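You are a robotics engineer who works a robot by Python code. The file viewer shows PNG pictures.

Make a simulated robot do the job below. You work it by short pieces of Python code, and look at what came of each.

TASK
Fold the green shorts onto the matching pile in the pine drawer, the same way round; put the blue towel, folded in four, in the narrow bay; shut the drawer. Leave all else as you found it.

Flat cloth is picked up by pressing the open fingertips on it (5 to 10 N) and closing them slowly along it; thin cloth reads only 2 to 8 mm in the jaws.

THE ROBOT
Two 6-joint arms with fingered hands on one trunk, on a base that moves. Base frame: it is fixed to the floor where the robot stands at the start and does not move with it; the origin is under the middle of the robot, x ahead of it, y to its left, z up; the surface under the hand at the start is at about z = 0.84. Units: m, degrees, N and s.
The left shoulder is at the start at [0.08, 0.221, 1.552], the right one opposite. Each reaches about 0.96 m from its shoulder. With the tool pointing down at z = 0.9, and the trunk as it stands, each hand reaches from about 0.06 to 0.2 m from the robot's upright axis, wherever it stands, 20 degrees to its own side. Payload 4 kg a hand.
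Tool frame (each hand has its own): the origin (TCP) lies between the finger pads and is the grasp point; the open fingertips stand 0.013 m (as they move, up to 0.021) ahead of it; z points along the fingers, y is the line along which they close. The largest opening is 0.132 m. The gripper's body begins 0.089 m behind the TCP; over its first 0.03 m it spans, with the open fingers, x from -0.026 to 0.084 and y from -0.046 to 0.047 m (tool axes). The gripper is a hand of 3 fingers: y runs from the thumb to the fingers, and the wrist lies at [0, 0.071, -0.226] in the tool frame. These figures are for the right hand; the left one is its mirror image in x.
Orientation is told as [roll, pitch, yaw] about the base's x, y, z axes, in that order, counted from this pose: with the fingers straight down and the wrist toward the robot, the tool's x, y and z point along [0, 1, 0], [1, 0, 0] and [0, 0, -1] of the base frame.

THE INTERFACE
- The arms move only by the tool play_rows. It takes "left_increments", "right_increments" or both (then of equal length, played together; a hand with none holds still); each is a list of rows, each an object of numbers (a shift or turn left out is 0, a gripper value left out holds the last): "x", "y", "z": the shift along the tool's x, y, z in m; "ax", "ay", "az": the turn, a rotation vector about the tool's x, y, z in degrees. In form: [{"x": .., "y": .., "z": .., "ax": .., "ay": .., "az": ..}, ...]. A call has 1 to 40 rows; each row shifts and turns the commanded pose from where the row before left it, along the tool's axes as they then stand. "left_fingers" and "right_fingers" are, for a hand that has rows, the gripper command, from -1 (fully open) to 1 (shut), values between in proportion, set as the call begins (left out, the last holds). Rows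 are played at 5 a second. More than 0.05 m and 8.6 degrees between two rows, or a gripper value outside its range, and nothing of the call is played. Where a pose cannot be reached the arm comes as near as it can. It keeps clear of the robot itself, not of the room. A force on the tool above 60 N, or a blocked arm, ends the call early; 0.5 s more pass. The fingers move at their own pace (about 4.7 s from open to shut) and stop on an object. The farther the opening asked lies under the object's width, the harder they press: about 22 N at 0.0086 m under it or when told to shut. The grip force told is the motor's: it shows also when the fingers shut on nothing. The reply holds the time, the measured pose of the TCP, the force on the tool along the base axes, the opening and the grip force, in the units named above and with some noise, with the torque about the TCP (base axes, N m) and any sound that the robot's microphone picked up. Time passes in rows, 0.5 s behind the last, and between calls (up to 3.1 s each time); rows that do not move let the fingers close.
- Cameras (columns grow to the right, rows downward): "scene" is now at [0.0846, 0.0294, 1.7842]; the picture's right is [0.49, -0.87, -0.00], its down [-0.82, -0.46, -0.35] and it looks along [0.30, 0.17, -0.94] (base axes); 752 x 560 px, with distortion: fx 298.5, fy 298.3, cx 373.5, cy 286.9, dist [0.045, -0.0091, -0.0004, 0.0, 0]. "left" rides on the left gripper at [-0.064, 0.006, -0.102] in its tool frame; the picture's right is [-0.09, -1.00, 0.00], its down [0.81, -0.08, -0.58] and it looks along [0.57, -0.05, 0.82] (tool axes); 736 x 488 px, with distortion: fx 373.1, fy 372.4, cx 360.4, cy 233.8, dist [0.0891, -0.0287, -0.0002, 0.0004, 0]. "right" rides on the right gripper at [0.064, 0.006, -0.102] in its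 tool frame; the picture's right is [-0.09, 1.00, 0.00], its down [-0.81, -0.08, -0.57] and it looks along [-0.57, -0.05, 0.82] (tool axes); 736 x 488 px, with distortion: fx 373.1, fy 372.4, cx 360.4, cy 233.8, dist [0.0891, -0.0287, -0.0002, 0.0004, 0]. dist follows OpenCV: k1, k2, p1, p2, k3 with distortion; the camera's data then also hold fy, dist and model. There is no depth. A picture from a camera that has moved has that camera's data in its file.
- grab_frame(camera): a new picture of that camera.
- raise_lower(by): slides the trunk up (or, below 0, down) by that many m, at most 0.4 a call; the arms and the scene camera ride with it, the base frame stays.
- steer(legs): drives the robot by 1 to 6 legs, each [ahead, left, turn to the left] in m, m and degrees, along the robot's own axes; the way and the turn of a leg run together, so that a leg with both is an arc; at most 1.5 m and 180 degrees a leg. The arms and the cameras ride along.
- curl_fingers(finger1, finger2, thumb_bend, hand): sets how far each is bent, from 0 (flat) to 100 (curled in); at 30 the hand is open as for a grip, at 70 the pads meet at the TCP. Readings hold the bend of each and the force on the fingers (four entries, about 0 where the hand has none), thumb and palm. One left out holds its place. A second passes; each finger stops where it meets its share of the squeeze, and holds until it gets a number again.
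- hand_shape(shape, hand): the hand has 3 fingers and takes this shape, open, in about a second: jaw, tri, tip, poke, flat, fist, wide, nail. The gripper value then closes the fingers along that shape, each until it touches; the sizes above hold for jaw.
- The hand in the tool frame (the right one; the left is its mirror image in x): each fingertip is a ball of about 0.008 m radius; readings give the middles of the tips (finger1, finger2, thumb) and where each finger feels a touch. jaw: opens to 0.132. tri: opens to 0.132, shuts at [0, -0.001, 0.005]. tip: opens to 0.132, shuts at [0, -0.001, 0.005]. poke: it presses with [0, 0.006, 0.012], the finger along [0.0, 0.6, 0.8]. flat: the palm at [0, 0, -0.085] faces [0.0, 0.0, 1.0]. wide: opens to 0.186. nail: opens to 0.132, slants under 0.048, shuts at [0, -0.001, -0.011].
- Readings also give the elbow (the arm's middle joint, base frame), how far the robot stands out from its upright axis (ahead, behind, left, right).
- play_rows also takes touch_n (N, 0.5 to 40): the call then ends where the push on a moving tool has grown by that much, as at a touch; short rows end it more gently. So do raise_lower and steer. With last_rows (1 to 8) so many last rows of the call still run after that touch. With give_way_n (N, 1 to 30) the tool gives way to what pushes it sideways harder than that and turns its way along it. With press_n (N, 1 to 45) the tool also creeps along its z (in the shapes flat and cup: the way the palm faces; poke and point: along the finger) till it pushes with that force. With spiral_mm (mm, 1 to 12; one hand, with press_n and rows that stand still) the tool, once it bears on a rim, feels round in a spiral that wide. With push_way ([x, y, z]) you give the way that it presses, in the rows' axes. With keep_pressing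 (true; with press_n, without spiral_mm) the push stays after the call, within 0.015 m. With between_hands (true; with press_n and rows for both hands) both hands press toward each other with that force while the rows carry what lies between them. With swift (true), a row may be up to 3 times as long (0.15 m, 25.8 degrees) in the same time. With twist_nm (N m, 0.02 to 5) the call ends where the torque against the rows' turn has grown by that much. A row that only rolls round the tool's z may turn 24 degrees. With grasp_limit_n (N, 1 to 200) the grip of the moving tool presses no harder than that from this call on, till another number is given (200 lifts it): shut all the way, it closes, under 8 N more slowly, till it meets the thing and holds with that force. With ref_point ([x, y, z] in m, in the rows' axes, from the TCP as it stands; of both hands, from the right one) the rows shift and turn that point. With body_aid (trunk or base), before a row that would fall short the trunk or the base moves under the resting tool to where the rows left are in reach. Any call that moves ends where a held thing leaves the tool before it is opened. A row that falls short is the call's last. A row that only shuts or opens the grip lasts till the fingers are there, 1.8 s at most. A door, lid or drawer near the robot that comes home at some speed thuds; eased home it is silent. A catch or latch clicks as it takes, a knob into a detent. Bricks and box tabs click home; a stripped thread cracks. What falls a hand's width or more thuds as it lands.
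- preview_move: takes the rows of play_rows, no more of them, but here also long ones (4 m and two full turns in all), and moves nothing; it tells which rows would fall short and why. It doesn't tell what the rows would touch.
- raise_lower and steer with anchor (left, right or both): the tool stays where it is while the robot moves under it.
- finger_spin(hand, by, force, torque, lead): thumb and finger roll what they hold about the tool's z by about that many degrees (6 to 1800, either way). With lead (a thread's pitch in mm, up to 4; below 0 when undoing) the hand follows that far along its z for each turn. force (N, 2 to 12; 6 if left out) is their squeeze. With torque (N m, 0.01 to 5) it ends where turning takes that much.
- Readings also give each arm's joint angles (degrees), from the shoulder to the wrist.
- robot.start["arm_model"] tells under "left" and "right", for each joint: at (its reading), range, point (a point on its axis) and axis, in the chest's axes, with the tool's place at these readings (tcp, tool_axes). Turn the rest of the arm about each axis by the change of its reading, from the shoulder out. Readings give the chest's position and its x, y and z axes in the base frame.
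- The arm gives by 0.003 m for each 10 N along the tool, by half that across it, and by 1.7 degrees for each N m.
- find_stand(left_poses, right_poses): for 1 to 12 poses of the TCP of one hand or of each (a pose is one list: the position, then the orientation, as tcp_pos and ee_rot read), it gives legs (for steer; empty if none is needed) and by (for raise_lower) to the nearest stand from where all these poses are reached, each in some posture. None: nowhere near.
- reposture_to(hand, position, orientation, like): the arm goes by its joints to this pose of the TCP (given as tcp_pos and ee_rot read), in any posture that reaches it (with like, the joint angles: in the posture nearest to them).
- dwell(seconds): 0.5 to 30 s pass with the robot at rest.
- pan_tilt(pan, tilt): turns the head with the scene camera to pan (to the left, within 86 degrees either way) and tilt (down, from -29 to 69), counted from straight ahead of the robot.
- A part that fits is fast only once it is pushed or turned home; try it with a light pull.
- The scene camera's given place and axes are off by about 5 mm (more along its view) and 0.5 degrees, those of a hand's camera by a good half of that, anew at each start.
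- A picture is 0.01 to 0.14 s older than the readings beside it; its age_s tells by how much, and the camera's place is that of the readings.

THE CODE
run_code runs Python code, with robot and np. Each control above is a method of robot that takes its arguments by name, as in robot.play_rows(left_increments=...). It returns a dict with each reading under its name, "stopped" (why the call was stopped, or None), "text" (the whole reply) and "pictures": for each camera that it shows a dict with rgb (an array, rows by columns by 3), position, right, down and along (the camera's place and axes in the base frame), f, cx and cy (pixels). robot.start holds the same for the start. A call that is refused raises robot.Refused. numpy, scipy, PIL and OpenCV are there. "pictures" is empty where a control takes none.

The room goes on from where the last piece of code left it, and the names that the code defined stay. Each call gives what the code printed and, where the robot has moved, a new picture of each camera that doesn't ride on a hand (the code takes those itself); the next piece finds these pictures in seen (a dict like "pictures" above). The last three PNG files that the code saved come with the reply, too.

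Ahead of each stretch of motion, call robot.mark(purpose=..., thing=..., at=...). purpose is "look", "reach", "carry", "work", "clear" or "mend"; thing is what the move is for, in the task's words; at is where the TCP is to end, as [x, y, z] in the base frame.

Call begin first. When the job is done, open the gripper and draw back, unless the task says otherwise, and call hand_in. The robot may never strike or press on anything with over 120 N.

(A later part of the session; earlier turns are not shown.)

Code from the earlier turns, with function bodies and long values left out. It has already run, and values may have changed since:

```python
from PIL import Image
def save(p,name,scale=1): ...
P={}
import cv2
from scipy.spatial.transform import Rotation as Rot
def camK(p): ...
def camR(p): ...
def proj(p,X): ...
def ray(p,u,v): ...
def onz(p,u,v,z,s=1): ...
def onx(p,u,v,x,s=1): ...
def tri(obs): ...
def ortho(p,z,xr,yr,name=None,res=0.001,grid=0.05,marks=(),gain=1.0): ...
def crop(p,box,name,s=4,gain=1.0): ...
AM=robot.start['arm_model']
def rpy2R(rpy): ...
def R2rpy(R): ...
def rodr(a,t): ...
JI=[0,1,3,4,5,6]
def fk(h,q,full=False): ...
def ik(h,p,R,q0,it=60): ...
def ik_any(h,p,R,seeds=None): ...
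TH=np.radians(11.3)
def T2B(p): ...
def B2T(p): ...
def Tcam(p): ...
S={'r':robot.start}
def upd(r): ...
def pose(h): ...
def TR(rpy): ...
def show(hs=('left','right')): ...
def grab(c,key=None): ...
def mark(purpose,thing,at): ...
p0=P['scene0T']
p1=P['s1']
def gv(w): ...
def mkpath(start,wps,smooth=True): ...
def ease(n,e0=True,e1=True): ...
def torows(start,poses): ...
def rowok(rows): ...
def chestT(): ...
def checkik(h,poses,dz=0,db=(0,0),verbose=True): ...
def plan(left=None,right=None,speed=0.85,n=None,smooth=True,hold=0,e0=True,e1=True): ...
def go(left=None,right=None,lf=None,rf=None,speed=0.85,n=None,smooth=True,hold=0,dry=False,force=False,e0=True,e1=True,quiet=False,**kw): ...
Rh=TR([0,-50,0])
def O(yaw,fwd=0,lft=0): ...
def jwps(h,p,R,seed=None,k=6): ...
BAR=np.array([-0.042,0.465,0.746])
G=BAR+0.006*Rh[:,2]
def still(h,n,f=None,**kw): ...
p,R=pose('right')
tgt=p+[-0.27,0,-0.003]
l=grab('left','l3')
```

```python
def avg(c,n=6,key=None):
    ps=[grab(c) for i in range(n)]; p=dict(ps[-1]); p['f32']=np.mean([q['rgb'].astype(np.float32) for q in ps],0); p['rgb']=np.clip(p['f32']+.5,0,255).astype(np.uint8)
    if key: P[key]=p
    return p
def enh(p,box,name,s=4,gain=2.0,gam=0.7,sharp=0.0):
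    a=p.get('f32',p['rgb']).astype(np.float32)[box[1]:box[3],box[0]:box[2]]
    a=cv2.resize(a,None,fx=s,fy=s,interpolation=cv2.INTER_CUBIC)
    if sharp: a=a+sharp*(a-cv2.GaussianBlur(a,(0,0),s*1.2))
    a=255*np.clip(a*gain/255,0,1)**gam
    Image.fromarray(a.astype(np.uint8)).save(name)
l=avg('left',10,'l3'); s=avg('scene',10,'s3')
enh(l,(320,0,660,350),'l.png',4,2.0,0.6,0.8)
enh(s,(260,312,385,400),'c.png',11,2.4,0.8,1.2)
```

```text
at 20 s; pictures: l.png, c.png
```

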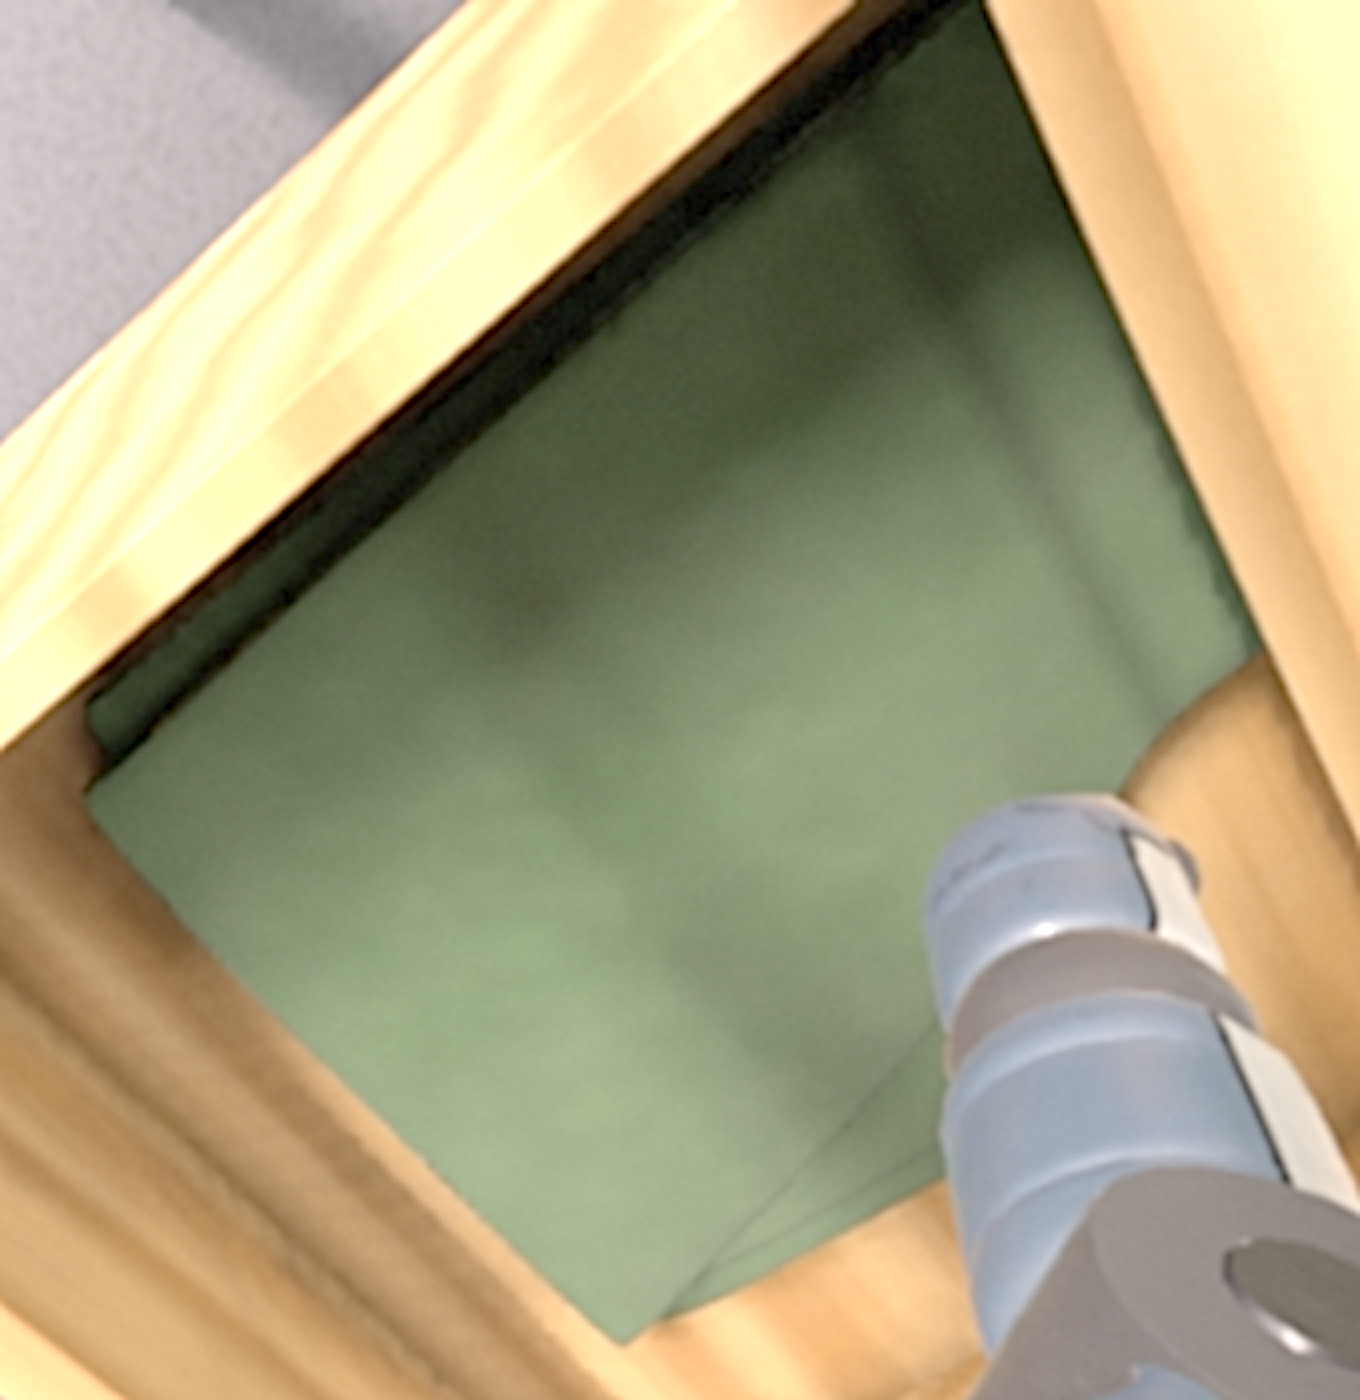

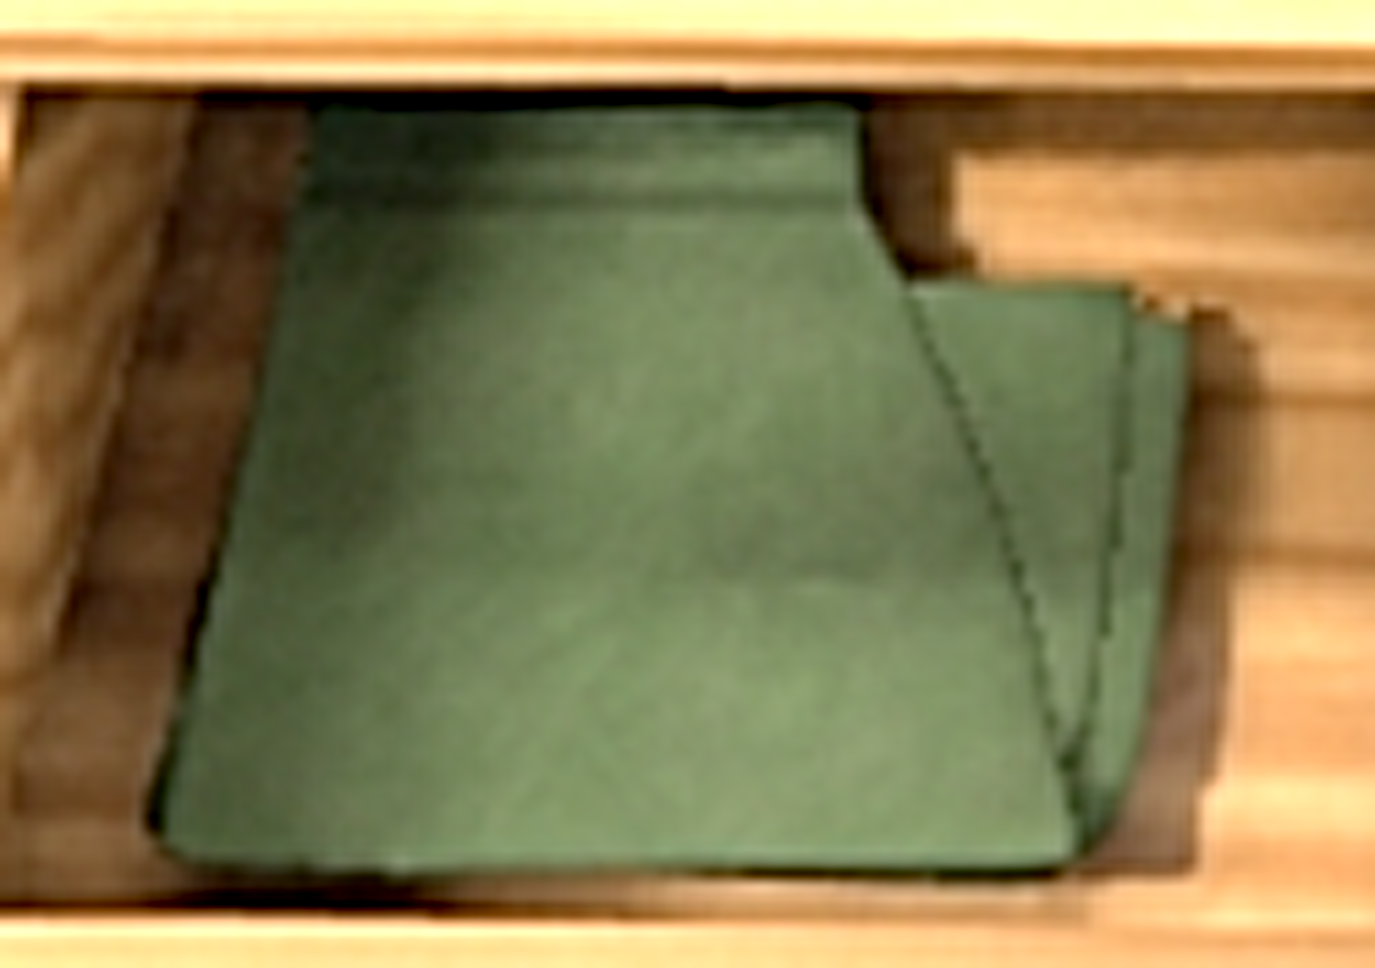

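```python
l=P['l3']; s=P['s3']
def L4(x,y): return (l,320*4+x,y,4)
def S11(x,y): return (s,260*11+x,312*11+y,11)
print('pile FL',tri([L4(88,795),S11(172,850)]))
print('pile FR',tri([L4(622,1343),S11(1078,852)]))
print('waistband R seam',tri([L4(1160,730),S11(858,208)]))
print('front panel top L outer',tri([(l,388,514,2),(s,459,800,2)]))
print('side top inner front',tri([(l,478,514,2),(s,484,792,2)]))
for z in [0.2,0.25,0.3,0.35,0.4]:
    print(z,onz(l,445,635,z,2),onz(l,590,728,z,2),onz(l,378,688,z,2),'base front',onz(s,750,993,z,2),onz(s,617,1100,z,2))
for z in [0.66,0.67,0.68,0.69]:
    print(z,'divider foot',onz(l,962,777,z,2), 'left wall foot',onz(s,260*11+100,312*11+480,z,11),'right wall foot',onz(s,975,740,z,2))
for z in [0.78,0.79,0.80]:
    print(z,[onz(s,u,v,z,2) for u,v in [(484,792),(795,792),(809,792),(1018,796)]])
```

```text
pile FL (array([-0.1935,  0.7907,  0.693 ]), [0.0039, 0.0039])
pile FR (array([-0.1945,  0.5219,  0.6964]), [0.0041, 0.0041])
waistband R seam (array([0.0286, 0.6057, 0.6944]), [0.0016, 0.0016])
front panel top L outer (array([-0.2698,  0.872 ,  0.8134]), [0.0054, 0.0054])
side top inner front (array([-0.2555,  0.8469,  0.8011]), [0.0064, 0.0064])
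0.2 [-0.7777  0.5668  0.2   ] [-0.7742  0.2926  0.2   ] [-0.9085  0.5698  0.2   ] base front [-0.4249  0.4602  0.2   ] [-0.5813  0.6987  0.2   ]
0.25 [-0.7389  0.5881  0.25  ] [-0.7356  0.3301  0.25  ] [-0.862   0.5909  0.25  ] base front [-0.4296  0.4604  0.25  ] [-0.5806  0.6907  0.25  ]
0.3 [-0.7001  0.6094  0.3   ] [-0.697   0.3675  0.3   ] [-0.8155  0.612   0.3   ] base front [-0.4342  0.4606  0.3   ] [-0.5798  0.6827  0.3   ]
0.35 [-0.6613  0.6307  0.35  ] [-0.6584  0.405   0.35  ] [-0.769   0.6331  0.35  ] base front [-0.4389  0.4607  0.35  ] [-0.5791  0.6747  0.35  ]
0.4 [-0.6225  0.652   0.4   ] [-0.6198  0.4424  0.4   ] [-0.7225  0.6542  0.4   ] base front [-0.4435  0.4609  0.4   ] [-0.5784  0.6666  0.4   ]
0.66 divider foot [-0.2605  0.3794  0.66  ] left wall foot [-0.0548  0.851   0.66  ] right wall foot [-0.1011  0.0698  0.66  ]
0.67 divider foot [-0.2569  0.3935  0.67  ] left wall foot [-0.0599  0.8472  0.67  ] right wall foot [-0.1057  0.0738  0.67  ]
0.68 divider foot [-0.2533  0.4076  0.68  ] left wall foot [-0.0649  0.8433  0.68  ] right wall foot [-0.1103  0.0777  0.68  ]
0.69 divider foot [-0.2497  0.4218  0.69  ] left wall foot [-0.07    0.8394  0.69  ] right wall foot [-0.1149  0.0817  0.69  ]
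0.78 [array([-0.2442,  0.8509,  0.78  ]), array([-0.2411,  0.3983,  0.78  ]), array([-0.2408,  0.3779,  0.78  ]), array([-0.2407,  0.0761,  0.78  ])]
0.79 [array([-0.2478,  0.8465,  0.79  ]), array([-0.2447,  0.3991,  0.79  ]), array([-0.2444,  0.3789,  0.79  ]), array([-0.2443,  0.0805,  0.79  ])]
0.8 [array([-0.2514,  0.8421,  0.8   ]), array([-0.2484,  0.3999,  0.8   ]), array([-0.2481,  0.3799,  0.8   ]), array([-0.2479,  0.0849,  0.8   ])]
at 20 s; pictures: none, as the robot has not moved
```

```python
import time
def unit(a): a=np.array(a,float); return a/np.linalg.norm(a)
class Arm:
    def __init__(s,h):
        m=AM[h]; s.h=h; s.at=np.array(m['at']); s.rg=np.array(m['range']); pt=np.array(m['point']); s.ax=[unit(a) if np.any(a) else None for a in m['axis']]
        s.S=pt[1]; s.E=pt[3]; s.W=pt[5]; s.R=np.array(m['tool_axes']).T; s.tcp=np.array(m['tcp']); s.wl=s.R.T@(s.W-s.tcp)
        s.L1=np.linalg.norm(s.E-s.S); s.L2=np.linalg.norm(s.W-s.E)
        s.b0=np.arccos(unit(s.E-s.S)@unit(s.W-s.E)); d=s.W-s.S; s.az0=np.arctan2(d[1],d[0]); e=s.E-s.S; s.el0=np.arctan2(np.hypot(e[0],e[1]),-e[2])
    def ik(s,p,R):
        W=p+R@s.wl; d=W-s.S; D=np.linalg.norm(d)
        c=(D*D-s.L1**2-s.L2**2)/(2*s.L1*s.L2)
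        if c>0.995: return None
        b=np.arccos(c); az=np.arctan2(d[1],d[0]); el=np.arctan2(np.hypot(d[0],d[1]),-d[2])-np.arctan2(s.L2*np.sin(b),s.L1+s.L2*np.cos(b))
        d1=(az-s.az0)*np.sign(s.ax[0][2]); d2=el-s.el0; d3=b-s.b0
        R3=rodr(s.ax[0],d1)@rodr(s.ax[1],d2+d3); M=R3.T@R@s.R.T
        a4,a5,a6=s.ax[4],s.ax[5],s.ax[6]; t=M@a6
        ang0=np.arccos(a4@a6); ang=np.arccos(np.clip(a4@t,-1,1)); 
        sg=1 if np.arccos(np.clip(a4@(rodr(a5,0.01)@a6),-1,1))>ang0 else -1
        d5=sg*(ang-ang0); m=rodr(a5,d5)@a6
        mp=m-a4*(a4@m); tp=t-a4*(a4@t); d4=np.arctan2(a4@np.cross(mp,tp),mp@tp)
        N=(rodr(a4,d4)@rodr(a5,d5)).T@M; d6=np.arctan2(a6@np.cross(a5,N@a5),a5@N@a5)
        q=s.at+np.degrees([d1,d2,0,d3,d4,d5,d6]); q[[4,6]]=(q[[4,6]]+180)%360-180
        E=s.S+s.L1*np.array([np.sin(el)*np.cos(az),np.sin(el)*np.sin(az),-np.cos(el)])
        mg=np.minimum(q-s.rg[:,0],s.rg[:,1]-q)[JI].min()
        return q,mg,E,W,D
ARM={h:Arm(h) for h in ['left','right']}
for h in ARM:
    c,Rc=chestT(); p,R=pose(h); print(ARM[h].ik(Rc.T@(p-c),Rc.T@R)[:2],S['r'][h+'_joint angles'])
def spheres(h,p,R,E,W):
    A=ARM[h]; sx=1 if h=='right' else -1; out=[]
    for t in np.linspace(0,1,6): out.append(np.r_[A.S+(E-A.S)*t,0.065])
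    for t in np.linspace(0.2,1,6): out.append(np.r_[E+(W-E)*t,0.055])
    for l,r in [([0,0.035,-0.18],0.045),([0,0,-0.125],0.05),([sx*0.064,0.006,-0.105],0.028),([0,0.03,-0.05],0.035),([0,-0.03,-0.05],0.035),([0,0,0],0.02)]: out.append(np.r_[p+R@l,r])
    return np.array(out)
def evalpair(base,cz,PL,PR):
    Rb=Rot.from_euler('z',base[2],degrees=True).as_matrix(); c=np.array([base[0],base[1],cz])+Rb@[0.004,0,0]
    mg=99;cl=9;re=0;body=9
    for (pl,Rl),(pr,Rr) in zip(PL,PR):
        sp=[]
        for h,p,R in (('left',pl,Rl),('right',pr,Rr)):
            p=Rb.T@(p-c);R=Rb.T@R; o=ARM[h].ik(p,R)
            if o is None: return None
            mg=min(mg,o[1]); re=max(re,o[4]); sp.append(spheres(h,p,R,o[2],o[3]))
            q=sp[-1][2:]; dd=np.maximum(np.abs(q[:,:3]-[-0.03,0,-0.15])-[0.14,0.14,0.25],0); body=min(body,(np.linalg.norm(dd,axis=1)-q[:,3]).min())
        d=np.linalg.norm(sp[0][:,None,:3]-sp[1][None,:,:3],axis=2)-sp[0][:,None,3]-sp[1][None,:,3]; cl=min(cl,d.min())
    return mg,cl,re,body
def arc(a,b,hh,n=7):
    a=np.array(a,float);b=np.array(b,float)
    return [a+(b-a)*(1-np.cos(t))/2+[0,0,hh*np.sin(t)] for t in np.linspace(0,np.pi,n)]
far=arc([0.495,0.775,0.85],[0.495,0.41,0.86],0.12); near=arc([0.10,0.885,0.85],[0.10,0.30,0.86],0.19)
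import itertools
t0=time.time(); res=[]
for ub in [-0.27,-0.34]:
  for vb,hd,cz,asg in itertools.product([0.45,0.6,0.75,0.9],[-40,-20,0,20,40],[1.35,1.45],[0,1]):
    for yf,lf_,yn,ln in itertools.product([90,120],[10,25],[90,120],[0,20]):
        if asg==0: PL=[(p,O(yf,lf_)) for p in far]; PR=[(p,O(-yn,ln)) for p in near]
        else: PR=[(p,O(-yf,lf_)) for p in far]; PL=[(p,O(yn,ln)) for p in near]
        e=evalpair((ub,vb,hd),cz,PL,PR)
        if e: res.append((round(min(e[0]/200,e[1],e[3]),3),ub,vb,hd,cz,asg,yf,lf_,yn,ln,np.round(e,3)))
res.sort(key=lambda r:-r[0]); print(time.time()-t0,len(res))
for r in res[:25]: print(r)
```

```text
(array([ 33.0801,  12.153 ,   0.    , 102.8152,  44.7092, -94.4864,
       110.6177]), np.float64(20.51361475331204)) [33.2, 11.6, 0.0, 103.9, 44.8, -94.8, 110.8]
(array([-53.5798, -14.5904,   0.    ,  94.761 ,  -8.4869, -74.0815,
        56.0382]), np.float64(40.91846139314728)) [-54.3, -15.0, 0.0, 95.3, -8.7, -74.1, 56.8]
4.189676523208618 224
(np.float64(-0.065), -0.27, 0.45, 40, 1.35, 1, 120, 25, 120, 0, array([-2.883, -0.065,  0.657, -0.065]))
(np.float64(-0.065), -0.27, 0.6, -40, 1.45, 0, 90, 10, 120, 20, array([-2.992, -0.062,  0.689, -0.065]))
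(np.float64(-0.065), -0.27, 0.6, 20, 1.35, 1, 120, 25, 90, 0, array([-11.339,  -0.056,   0.649,  -0.065]))
(np.float64(-0.066), -0.27, 0.6, -20, 1.35, 0, 120, 25, 90, 0, array([-13.28 ,  -0.06 ,   0.651,  -0.065]))
(np.float64(-0.066), -0.27, 0.6, 40, 1.45, 1, 90, 10, 120, 20, array([-4.702, -0.066,  0.691, -0.065]))
(np.float64(-0.066), -0.27, 0.75, -40, 1.45, 0, 90, 25, 90, 0, array([-9.103, -0.066,  0.719, -0.064]))
(np.float64(-0.068), -0.27, 0.75, -40, 1.35, 0, 120, 25, 120, 0, array([-3.915, -0.068,  0.661, -0.065]))
(np.float64(-0.07), -0.27, 0.6, -20, 1.35, 0, 90, 25, 90, 0, array([-13.28 ,  -0.07 ,   0.664,  -0.065]))
(np.float64(-0.07), -0.27, 0.6, 40, 1.45, 1, 90, 10, 90, 20, array([15.892, -0.07 ,  0.695, -0.065]))
(np.float64(-0.07), -0.27, 0.75, -40, 1.35, 0, 90, 10, 90, 20, array([-7.511, -0.07 ,  0.704, -0.065]))
(np.float64(-0.07), -0.27, 0.75, -40, 1.35, 0, 90, 10, 120, 20, array([10.276, -0.07 ,  0.704, -0.065]))
(np.float64(-0.07), -0.27, 0.75, -40, 1.35, 0, 90, 25, 120, 0, array([-3.915, -0.07 ,  0.671, -0.065]))
(np.float64(-0.071), -0.27, 0.45, 40, 1.45, 1, 90, 25, 90, 0, array([-7.896, -0.071,  0.717, -0.065]))
(np.float64(-0.073), -0.34, 0.45, 40, 1.35, 1, 90, 25, 90, 0, array([-11.806,  -0.073,   0.717,  -0.065]))
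(np.float64(-0.074), -0.27, 0.45, 40, 1.35, 1, 90, 10, 90, 20, array([-6.321, -0.074,  0.7  , -0.065]))
(np.float64(-0.074), -0.27, 0.45, 40, 1.35, 1, 90, 10, 120, 20, array([11.604, -0.074,  0.7  , -0.065]))
(np.float64(-0.074), -0.27, 0.6, 40, 1.45, 1, 120, 10, 120, 20, array([-4.702, -0.074,  0.691, -0.065]))
(np.float64(-0.074), -0.34, 0.45, 40, 1.35, 1, 120, 25, 120, 0, array([ 2.589, -0.074,  0.705, -0.065]))
(np.float64(-0.074), -0.34, 0.6, 40, 1.35, 1, 90, 25, 120, 20, array([ 8.359, -0.074,  0.68 , -0.065]))
(np.float64(-0.075), -0.27, 0.6, -40, 1.45, 0, 120, 10, 120, 20, array([-2.992, -0.075,  0.689, -0.065]))
(np.float64(-0.075), -0.27, 0.6, -20, 1.45, 0, 90, 25, 120, 0, array([ 1.05 , -0.075,  0.713, -0.065]))
(np.float64(-0.075), -0.34, 0.6, -40, 1.35, 0, 90, 25, 120, 20, array([ 9.839, -0.075,  0.677, -0.065]))
(np.float64(-0.076), -0.27, 0.45, 40, 1.35, 1, 90, 25, 120, 0, array([-2.883, -0.076,  0.667, -0.065]))
(np.float64(-0.076), -0.27, 0.6, -40, 1.35, 0, 120, 25, 120, 20, array([ 3.049, -0.076,  0.637, -0.065]))
(np.float64(-0.076), -0.27, 0.6, -40, 1.45, 0, 90, 10, 90, 20, array([13.736, -0.076,  0.694, -0.065]))
at 20 s; pictures: none, as the robot has not moved
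```

```python
def spheres(h,p,R,E,W):
    A=ARM[h]; sx=1 if h=='right' else -1; out=[]
    for t in np.linspace(0,1,6): out.append(np.r_[A.S+(E-A.S)*t,0.06])
    for t in np.linspace(0.2,1,6): out.append(np.r_[E+(W-E)*t,0.05])
    for l,r in [([0,0.035,-0.18],0.045),([0,0,-0.125],0.05),([sx*0.064,0.006,-0.105],0.028),([0,0.03,-0.05],0.03),([0,-0.03,-0.05],0.03),([0,0,0],0.02)]: out.append(np.r_[p+R@l,r])
    return np.array(out)
def evalpair(base,cz,PL,PR):
    Rb=Rot.from_euler('z',base[2],degrees=True).as_matrix(); c=np.array([base[0],base[1],cz])+Rb@[0.004,0,0]
    mg=99;cl=9;re=0;body=9
    for (pl,Rl),(pr,Rr) in zip(PL,PR):
        sp=[]
        for h,p,R in (('left',pl,Rl),('right',pr,Rr)):
            p=Rb.T@(p-c);R=Rb.T@R; o=ARM[h].ik(p,R)
            if o is None: return None
            mg=min(mg,o[1]); re=max(re,o[4]); sp.append(spheres(h,p,R,o[2],o[3]))
            q=sp[-1][3:]; dd=np.maximum(np.abs(q[:,:3]-[-0.04,0,-0.15])-[0.14,0.12,0.2],0); body=min(body,(np.linalg.norm(dd,axis=1)-q[:,3]).min())
        d=np.linalg.norm(sp[0][:,None,:3]-sp[1][None,:,:3],axis=2)-sp[0][:,None,3]-sp[1][None,:,3]; cl=min(cl,d.min())
    return mg,cl,re,body
from scipy.optimize import differential_evolution
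far=arc([0.495,0.775,0.85],[0.495,0.41,0.86],0.12,5); near=arc([0.10,0.885,0.85],[0.10,0.30,0.86],0.18,5)
def mk(x,asg):
    vb,hd,cz,yf0,yf1,yn0,yn1,lf0,lf1,ln0,ln1,sf1,sn1=x; T=np.linspace(0,1,5); sg=1 if asg==0 else -1
    F=[(p,O(sg*(yf0+(yf1-yf0)*t),lf0+(lf1-lf0)*t,sf1*t)) for p,t in zip(far,T)]
    N=[(p,O(-sg*(yn0+(yn1-yn0)*t),ln0+(ln1-ln0)*t,sn1*t)) for p,t in zip(near,T)]
    return ((-0.31,vb,hd),cz)+((F,N) if asg==0 else (N,F))
def cost(x,asg):
    e=evalpair(*mk(x,asg))
    if e is None: return 1.0
    return -min(e[0]/200,e[1],e[3]+0.02,0.72-e[2]+0.02)
for asg in [0,1]:
    t0=time.time()
    o=differential_evolution(cost,[(0.42,1.2),(-80,80),(1.35,1.55),(65,125),(55,135),(65,125),(55,135),(0,20),(0,40),(-15,15),(-30,30),(-30,30),(-30,30)],args=(asg,),maxiter=45,popsize=10,seed=1,polish=False,tol=0)
    print(asg,np.round(o.x,2),o.fun,evalpair(*mk(o.x,asg)),time.time()-t0)
```

```text
0 [  0.95 -63.17   1.35  80.04 126.96  86.27 128.31   2.25  32.4   -0.55
  12.42 -19.47 -24.36] 0.007589439216266081 (np.float64(-0.8598031595043807), np.float64(-0.0006840849360941065), np.float64(0.7151613513858057), np.float64(-0.027589439216266082)) 12.798421382904053
1 [  0.53  59.89   1.38 111.81 126.31 116.69 109.67  19.37  24.27   4.83
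  21.1   21.97  29.22] 0.039999999999999994 (np.float64(1.7547851055683736), np.float64(-0.03306471034697901), np.float64(0.7196874213660183), np.float64(-0.06)) 15.253404140472412
at 20 s; pictures: none, as the robot has not moved
```

```python
F0=np.array([0.495,0.775,0.85]);F3=np.array([0.495,0.41,0.865]);N0=np.array([0.10,0.885,0.85]);N3=np.array([0.10,0.30,0.865])
def mk2(x):
    vb,hd,cz,D,yf0,yf1,yn0,yn1,lf0,lf1,ln0,ln1,nv=x
    F1=np.array([0.495,0.593+D/2+0.01,0.955]); N1=np.array([0.10,nv,1.03])
    Of=O(yf0+0.0*(yf1-yf0),(lf0+lf1)/2); On=O(-(yn0+yn1)/2,(ln0+ln1)/2)
    A=([(F0,O(yf0,lf0)),((F0+F1)/2,O(yf0,lf0*.75+lf1*.25)),(F1,Of)],[(N0,O(-yn0,ln0)),((N0+N1)/2,O(-(yn0*.75+yn1*.25),ln0)),(N1,On)])
    F2=F1-[0,D,0];N2=N1-[0,D,0]
    B=([(F2,Of),(F3,O(yf1,lf1))],[(N2,On),(N3,O(-yn1,ln1))])
    return ((-0.31,vb,hd),cz)+A, ((-0.31,vb-D,hd),cz)+B
def cost2(x):
    c=[]
    for a in mk2(x):
        e=evalpair(*a)
        if e is None: return 1.0
        c.append(min(e[0]/200,e[1],e[3]+0.03,0.72-e[2]+0.02))
    return -min(c)+0.0003*x[8]+0.0001*abs(x[4]-90)+0.0001*abs(x[6]-90)
t0=time.time()
o=differential_evolution(cost2,[(0.8,1.3),(-75,0),(1.35,1.55),(0.1,0.28),(65,125),(65,130),(65,125),(65,130),(0,20),(0,35),(-10,15),(-20,30),(0.65,0.82)],maxiter=90,popsize=10,seed=2,polish=False,tol=0)
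print(np.round(o.x,2),o.fun,[np.round(evalpair(*a),3) for a in mk2(o.x)],time.time()-t0)
```

```text
[  0.94 -23.49   1.35   0.28  94.94 105.08  98.   125.36  18.88  33.67
  14.06  26.96   0.73] -0.040836334795037635 [array([10.123,  0.065,  0.69 ,  0.018]), array([10.123,  0.116,  0.692,  0.032])] 29.860002756118774
at 20 s; pictures: none, as the robot has not moved
```

```python
ortho(P['s3'],0.847,(-0.05,0.65),(0.2,1.0),'o.png',res=0.0007,gain=1.4)
s=P['s3']
for nm,a,b in [('hem outer L',(s,496,595,2),(p1,521,642,2)),('waist L',(s,611,424,2),(p1,621,474,2)),('waist R',(s,783,426,2),(p0,868,401,2)),('hem outer R',(s,859,598,2),(p0,871,659,2))]:
    print(nm,tri([a,b]),onz(*a[:3],0.846,2))
l0=P['left0T']
for uv in [(262,590),(600,660),(940,682),(1000,705),(1110,710),(1450,720)]: print(onz(l0,*uv,0.847,2))
print('table edge',onz(l0,420,793,0.84,2),onz(l0,1100,757,0.84,2))
```

```text
hem outer L (array([0.0855, 0.9141, 0.8218]), [0.0003, 0.0003]) [0.0667 0.9014 0.846 ]
waist L (array([0.5909, 0.7935, 0.8169]), [0.0008, 0.0008]) [0.5513 0.7814 0.846 ]
waist R (array([0.5352, 0.3992, 0.857 ]), [0.0004, 0.0004]) [0.5501 0.3979 0.846 ]
hem outer R (array([0.0739, 0.2766, 0.8374]), [0.0018, 0.0018]) [0.0675 0.2803 0.846 ]
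[0.4685 0.8076 0.847 ]
[0.3742 0.8511 0.847 ]
[0.2608 0.8737 0.847 ]
[0.2397 0.8876 0.847 ]
[0.2024 0.8931 0.847 ]
[0.0918 0.9063 0.847 ]
table edge [0.4626 0.928  0.84  ] [0.1966 0.9311 0.84  ]
at 20 s; pictures: o.png
```

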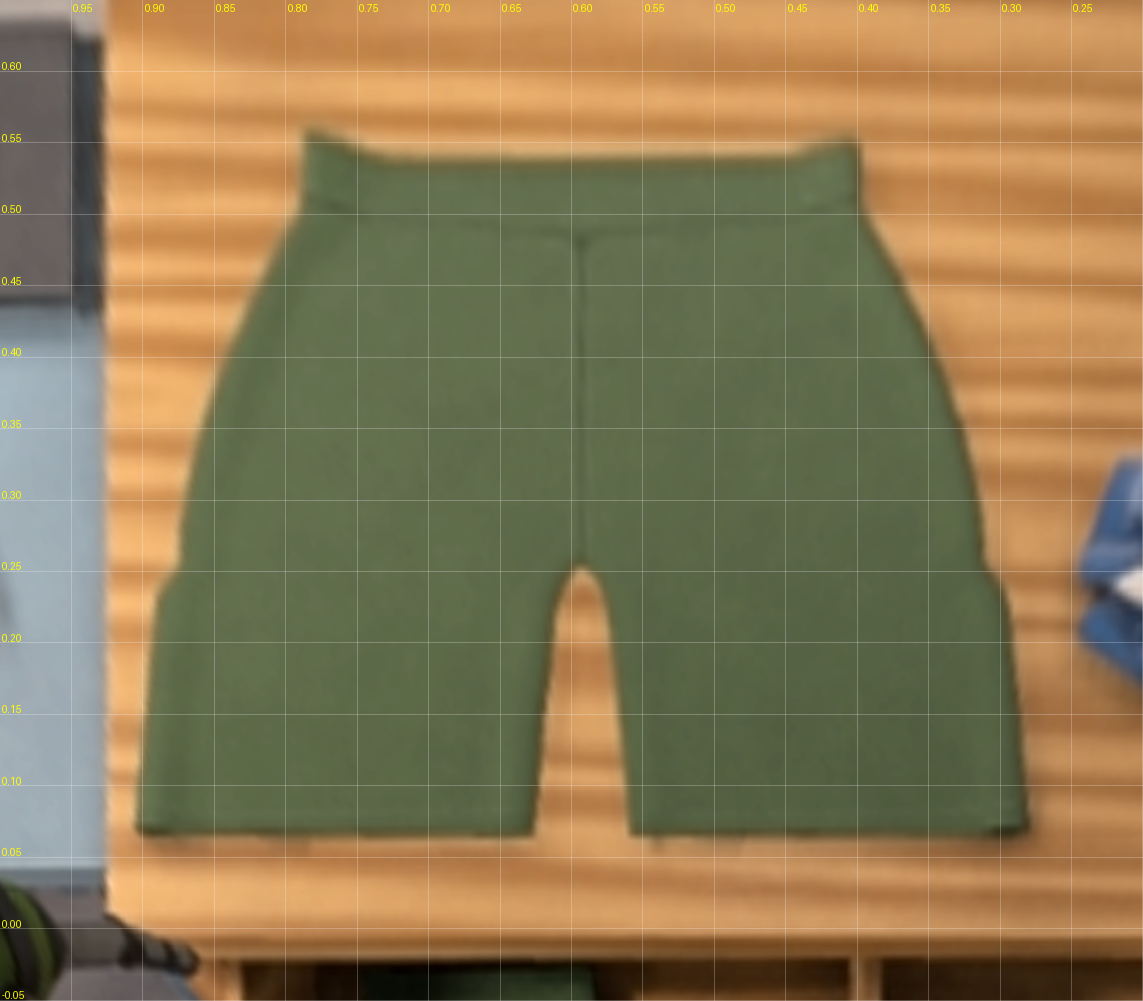

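```python
p,R=pose('right'); tgt=np.array([-0.040,p[1],p[2]])
mark('work','pine drawer',tgt)
go(right=[(tgt,R)],speed=0.55)
mark('clear','pine drawer handle',tgt-0.06*Rh[:,2])
still('right',2,gv(0.045))
save(grab('right'),'r.png',1)
```

```text
t 21.9 stopped stopped in row 4 (right hand): the held thing left the tool; the commanded pose is now the measured one | base uv [-0.6764  0.4631] hd 0.7 chest z 1.402
  right [-0.2424  0.4637  0.7347] [  0.4 -50.7  -0.2] F [-1.9  0.3 -6.9] w 0.001 g 22.0 ff [0.1, 0.1, 0.0, 0.0, 17.6, 0.0] q [-44.7, -9.1, 0.0, 89.8, -7.8, -73.0, 47.1]
t 23.9 stopped None | base uv [-0.6765  0.4631] hd 0.7 chest z 1.402
  right [-0.2432  0.4635  0.7354] [  0.3 -50.7  -0.3] F [-3.3 -0.6  1.2] w 0.0483 g 0.1 ff [1.4, 1.3, 0.1, 0.0, 0.0, 0.0] q [-44.7, -9.2, 0.0, 89.9, -7.8, -73.0, 47.2]
at 24 s; pictures: scene, r.png
```

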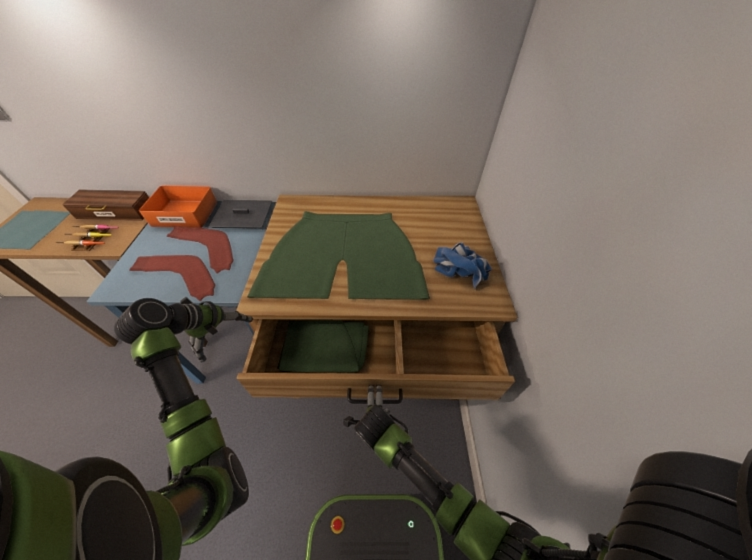

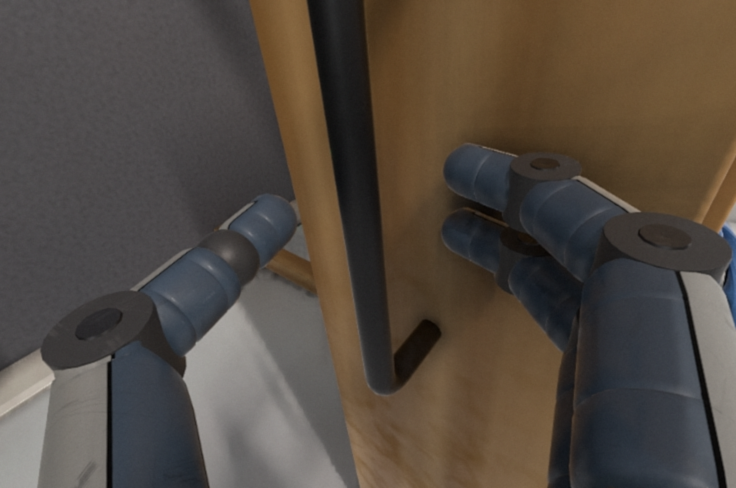

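```python
p,R=pose('right'); tgt=np.array([-0.043,p[1],p[2]])
mark('work','pine drawer',tgt)
r=go(right=[(tgt,R)],speed=0.5)
BA=np.array([-0.31,0.94,-23.5]); CZ=1.35
def baseT():
    b=S['r']['robot x, y, heading']; bt=B2T([b[0],b[1],0]); return np.array([bt[0],bt[1],b[2]-np.degrees(TH)])
def rel(p,R,bto,bnow=None,dz=0):
    "pose that becomes (p,R) once the base has gone from bnow to bto and the trunk has moved by dz"
    bnow=baseT() if bnow is None else bnow
    Q=Rot.from_euler('z',bnow[2]-bto[2],degrees=True).as_matrix()
    return Q@(np.array(p,float)-[bto[0],bto[1],0])+[bnow[0],bnow[1],-dz], Q@R
RL0=O(95,17); RR0=O(-96,10)
GL=np.array([0.495,0.778,0.86]); GR=np.array([0.105,0.888,0.86])
pl=rel(GL-0.08*RL0[:,2],RL0,BA,dz=-0.05); pr=rel(GR-0.08*RR0[:,2],RR0,BA,dz=-0.05)
print(pl[0],R2rpy(pl[1]),pr[0],R2rpy(pr[1]))
p,R=pose('right')
Rw=[(p-0.07*R[:,2],R),([-0.2,0.50,0.90],O(-35,35)),pr]
Lw=[([0.0,0.78,1.0],O(125,15)),pl]
go(left=Lw,right=Rw,dry=True)
```

```text
t 26.5 stopped None | base uv [-0.6764  0.4631] hd 0.7 chest z 1.402
  right [-0.0428  0.4639  0.7346] [  0.3 -50.7  -0.3] F [-2.5 -0.  -0.6] w 0.0457 g 0.0 ff [0.5, 1.4, 0.0, 0.0, 0.1, 0.1] q [-27.2, 17.6, 0.0, 57.7, -5.2, -65.8, 29.6]
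[0.103  0.6357 0.9865] [-16.939    1.4602 118.9826] [-0.2892  0.5801  0.9888] [  9.9463   1.04   -71.7095]
  ik left bad [] min [ -2.  13.   0.  67.  29. -94. 111.] max [ 32.  40.   0. 103.  45. -73. 114.] min v of joints 0.64
  ik right bad [] min [ -41.    2.    0.   63.   -5. -102.   30.] max [-28.  15.   0. 119.  34. -69. 123.] min v of joints 0.24
rows 15
every row is in reach
left fingertips at the last pose, as now bent (base frame): [[0.28, 0.382, 0.983], [0.263, 0.367, 0.976], [0.367, 0.261, 0.985]]
right fingertips at the last pose, as now bent (base frame): [[-0.029, 0.165, 0.986], [-0.049, 0.153, 0.982], [-0.07, 0.214, 0.987]]
at 27 s; pictures: scene
```

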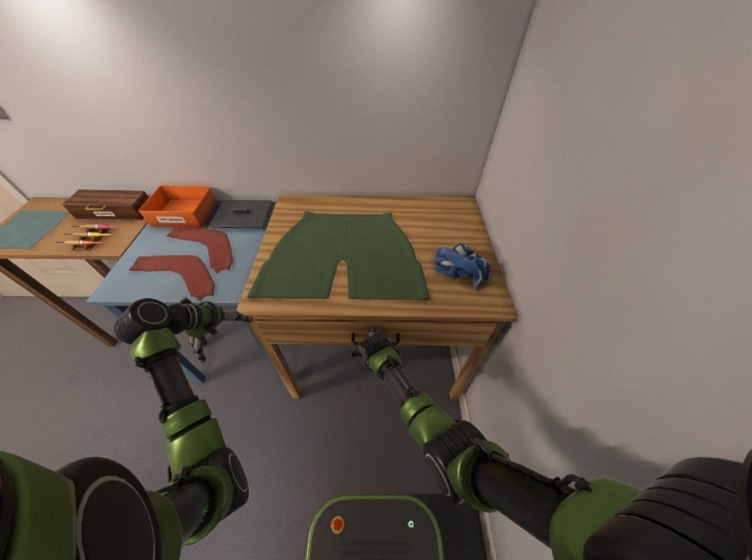

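```python
def drive(bto,**kw):
    b=baseT(); turn=bto[2]-b[2]; a=np.radians(b[2]+turn/2); d=np.array(bto[:2])-b[:2]
    k=np.sinc(np.radians(turn/2)/np.pi)
    leg=[float((np.cos(a)*d[0]+np.sin(a)*d[1])/k),float((-np.sin(a)*d[0]+np.cos(a)*d[1])/k),float(turn)]
    r=upd(robot.steer(legs=[leg],**kw)); show(); return r
mark('reach','green shorts',GL)
r=go(left=Lw,right=Rw,lf=gv(0.05),rf=gv(0.045))
if not r['stopped']:
    r=drive(BA)
if not r['stopped']:
    upd(robot.raise_lower(by=float(CZ-S['r']['chest position'][2]))); show()
save(grab('left','l4'),'l.png',2); save(grab('right','r4'),'r.png',2)
```

```text
t 30.7 stopped None | base uv [-0.6765  0.4631] hd 0.7 chest z 1.402
  left [0.104  0.6357 0.9868] [-16.9   1.6 119.1] F [-1.5 -1.7 -6.2] w 0.0495 g 0.1 ff [0.0, 0.0, 0.0, 0.0, 0.1, 0.1] q [-1.9, 39.0, 0.0, 68.8, 28.6, -73.4, 114.7]
  right [-0.288   0.5793  0.9907] [  9.6   1.3 -71.7] F [-1.5 -1.7  3.1] w 0.0457 g 0.0 ff [0.0, 0.1, 0.1, 0.0, 0.0, 0.0] q [-40.6, 7.7, 0.0, 119.5, 34.2, -98.5, 123.6]
t 34.3 stopped None | base uv [-0.3065  0.9398] hd -22.3 chest z 1.402
  left [0.4714 0.796  0.9877] [-16.9   1.5  96. ] F [-0.5 -1.3 -6.2] w 0.0495 g 0.1 ff [0.0, 0.0, 0.0, 0.0, 0.0, 0.0] q [-1.9, 38.9, 0.0, 68.8, 28.6, -73.4, 114.7]
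  right [0.0883 0.8972 0.991 ] [  9.6   1.3 -94.8] F [-2.5 -0.2  3. ] w 0.0457 g 0.0 ff [0.1, 0.0, 0.0, 0.1, 0.0, 0.0] q [-40.6, 7.7, 0.0, 119.5, 34.2, -98.6, 123.7]
t 35.6 stopped None | base uv [-0.3064  0.9398] hd -22.3 chest z 1.350
  left [0.4728 0.7969 0.9354] [-16.9   1.6  96. ] F [-1.8 -1.4 -7. ] w 0.0495 g 0.0 ff [0.0, 0.0, 0.1, 0.0, 0.1, 0.0] q [-1.9, 39.0, 0.0, 68.8, 28.6, -73.5, 114.7]
  right [0.0894 0.8983 0.9387] [  9.6   1.3 -94.8] F [-2.2 -0.4  2.8] w 0.0457 g 0.1 ff [0.1, 0.0, 0.1, 0.0, 0.1, 0.1] q [-40.7, 7.7, 0.0, 119.6, 34.2, -98.6, 123.7]
at 36 s; pictures: scene, l.png, r.png
```

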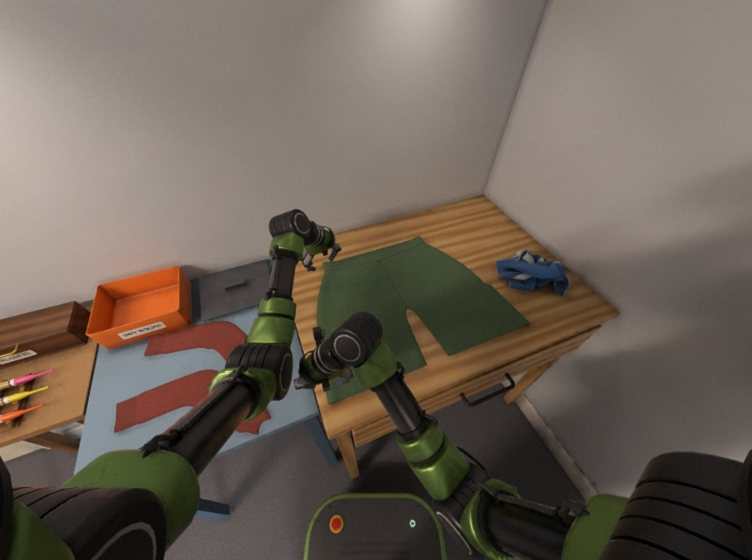

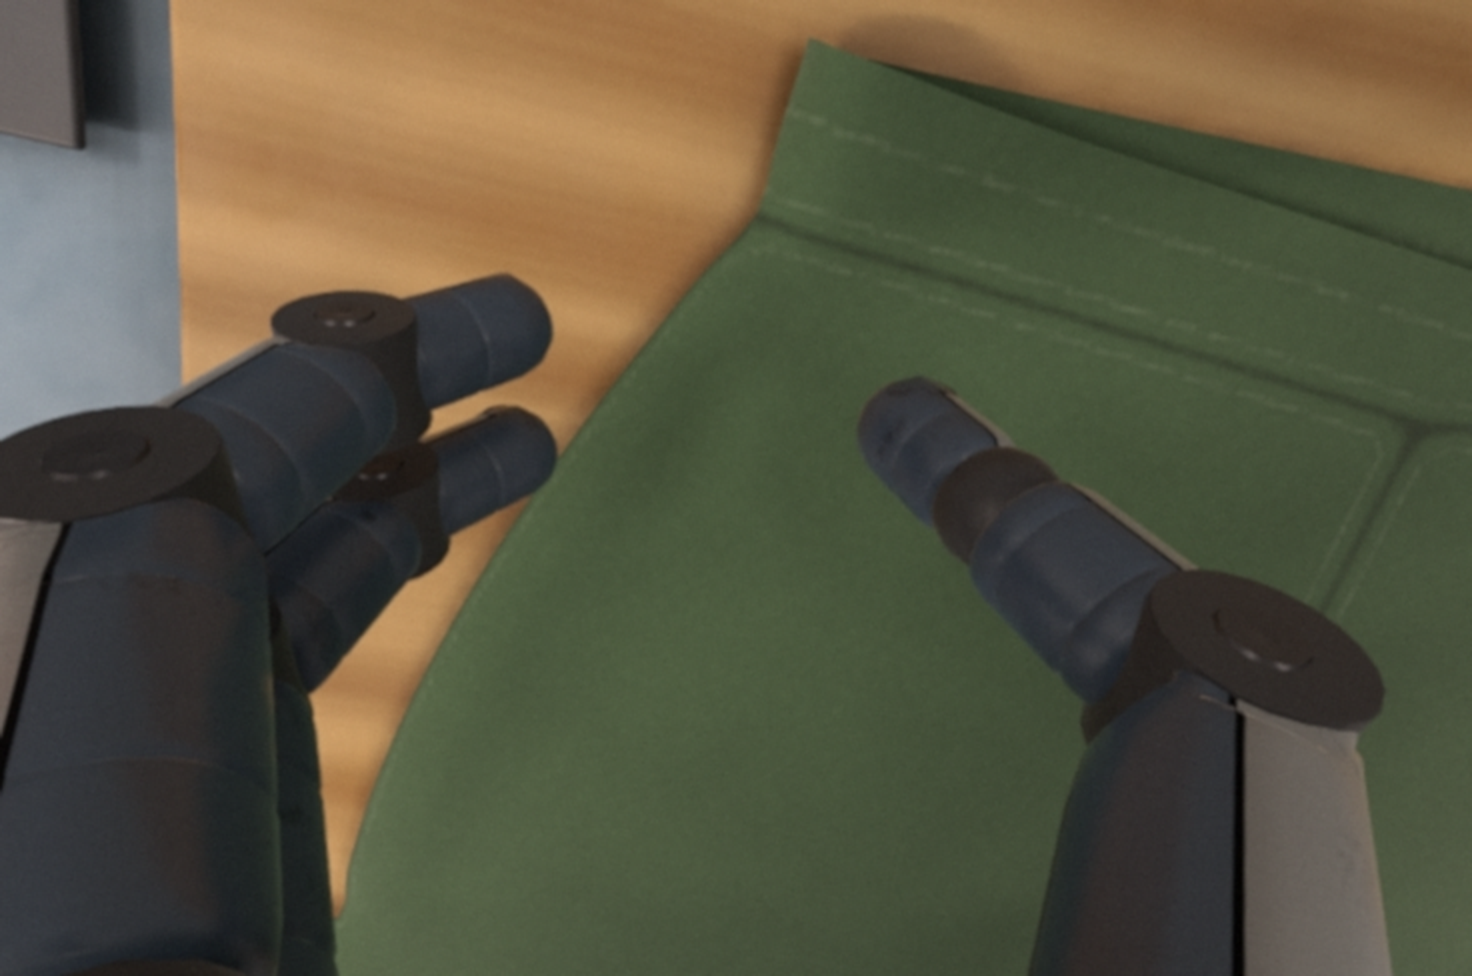

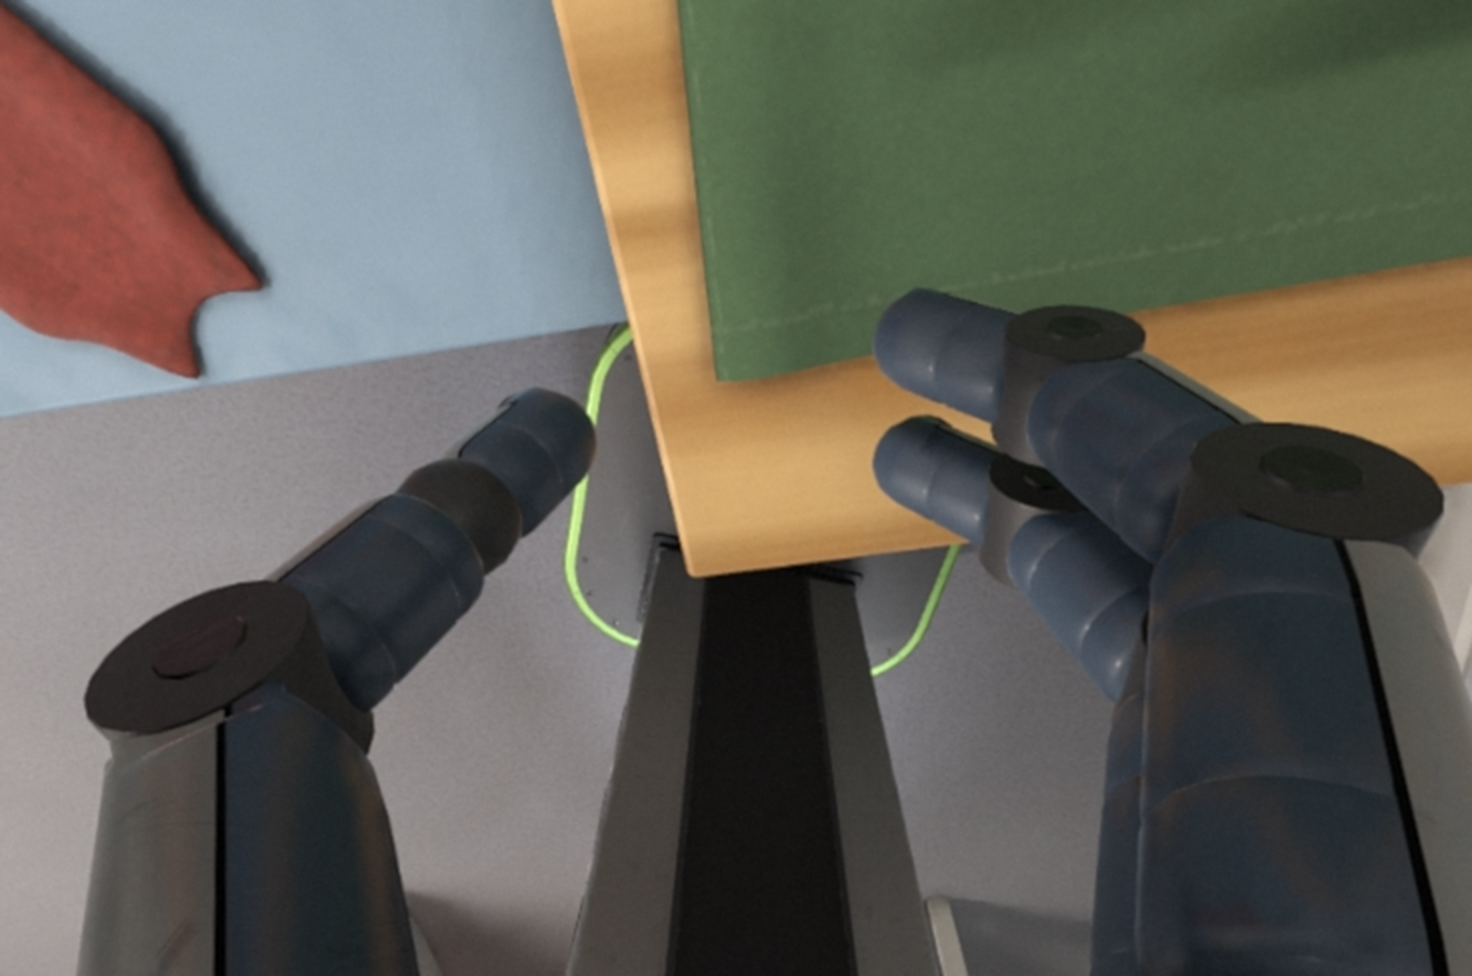

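```python
l=P['l4'];r_=P['r4'];s4=grab('scene','s4')
print('waist corner',tri([(l,810,40,2),(P['s3'],611,424,2)]),onz(l,810,40,0.855,2))
for uv in [(762,212),(650,340),(560,455),(340,916)]: print(onz(l,*uv,0.847,2),onz(l,*uv,0.855,2))
print('centre seam',onz(l,1418,430,0.847,2),'table edge',onz(l,175,100,0.84,2))
print('hem corner',onz(r_,718,380,0.847,2),onz(r_,685,50,0.847,2),'table corner',onz(r_,692,576,0.84,2),onz(r_,556,10,0.84,2))
print(tri([(r_,692,576,2),(s4,327*2+1,432*2+1,2)]))
def tips(h):
    p,R=pose(h); return np.array([p+R@t for t in S['r'][h+'_fingertips']])
print(tips('left'),tips('right'))
for z in [0.84]:
    print([onz(s4,u,v,z) for u,v in [(619,313),(485,195),(327,432)]])
```

```text
waist corner (array([0.548 , 0.7829, 0.8472]), [0.0024, 0.0024]) [0.5453 0.7861 0.855 ]
[0.5077 0.7883 0.847 ] [0.5075 0.7891 0.855 ]
[0.4702 0.8112 0.847 ] [0.4714 0.8111 0.855 ]
[0.4334 0.8307 0.847 ] [0.4361 0.8299 0.855 ]
[0.2612 0.8795 0.847 ] [0.2706 0.8767 0.855 ]
centre seam [0.4837 0.5927 0.847 ] table edge [0.5032 0.9305 0.84  ]
hem corner [0.068  0.9062 0.847 ] [0.1485 0.8997 0.847 ] table corner [-0.0011  0.9277  0.84  ] [0.1619 0.9288 0.84  ]
(array([0.0093, 0.9249, 0.856 ]), [0.0004, 0.0004])
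[[0.4826 0.8306 0.933 ]
 [0.4598 0.8284 0.926 ]
 [0.4782 0.7629 0.9328]] [[0.0996 0.8668 0.9354]
 [0.0758 0.8681 0.9305]
 [0.0918 0.9304 0.9353]]
[array([0.0053, 0.0035, 0.84  ]), array([ 0.689 , -0.0056,  0.84  ]), array([0.0147, 0.9262, 0.84  ])]
at 36 s; pictures: none, as the robot has not moved
```

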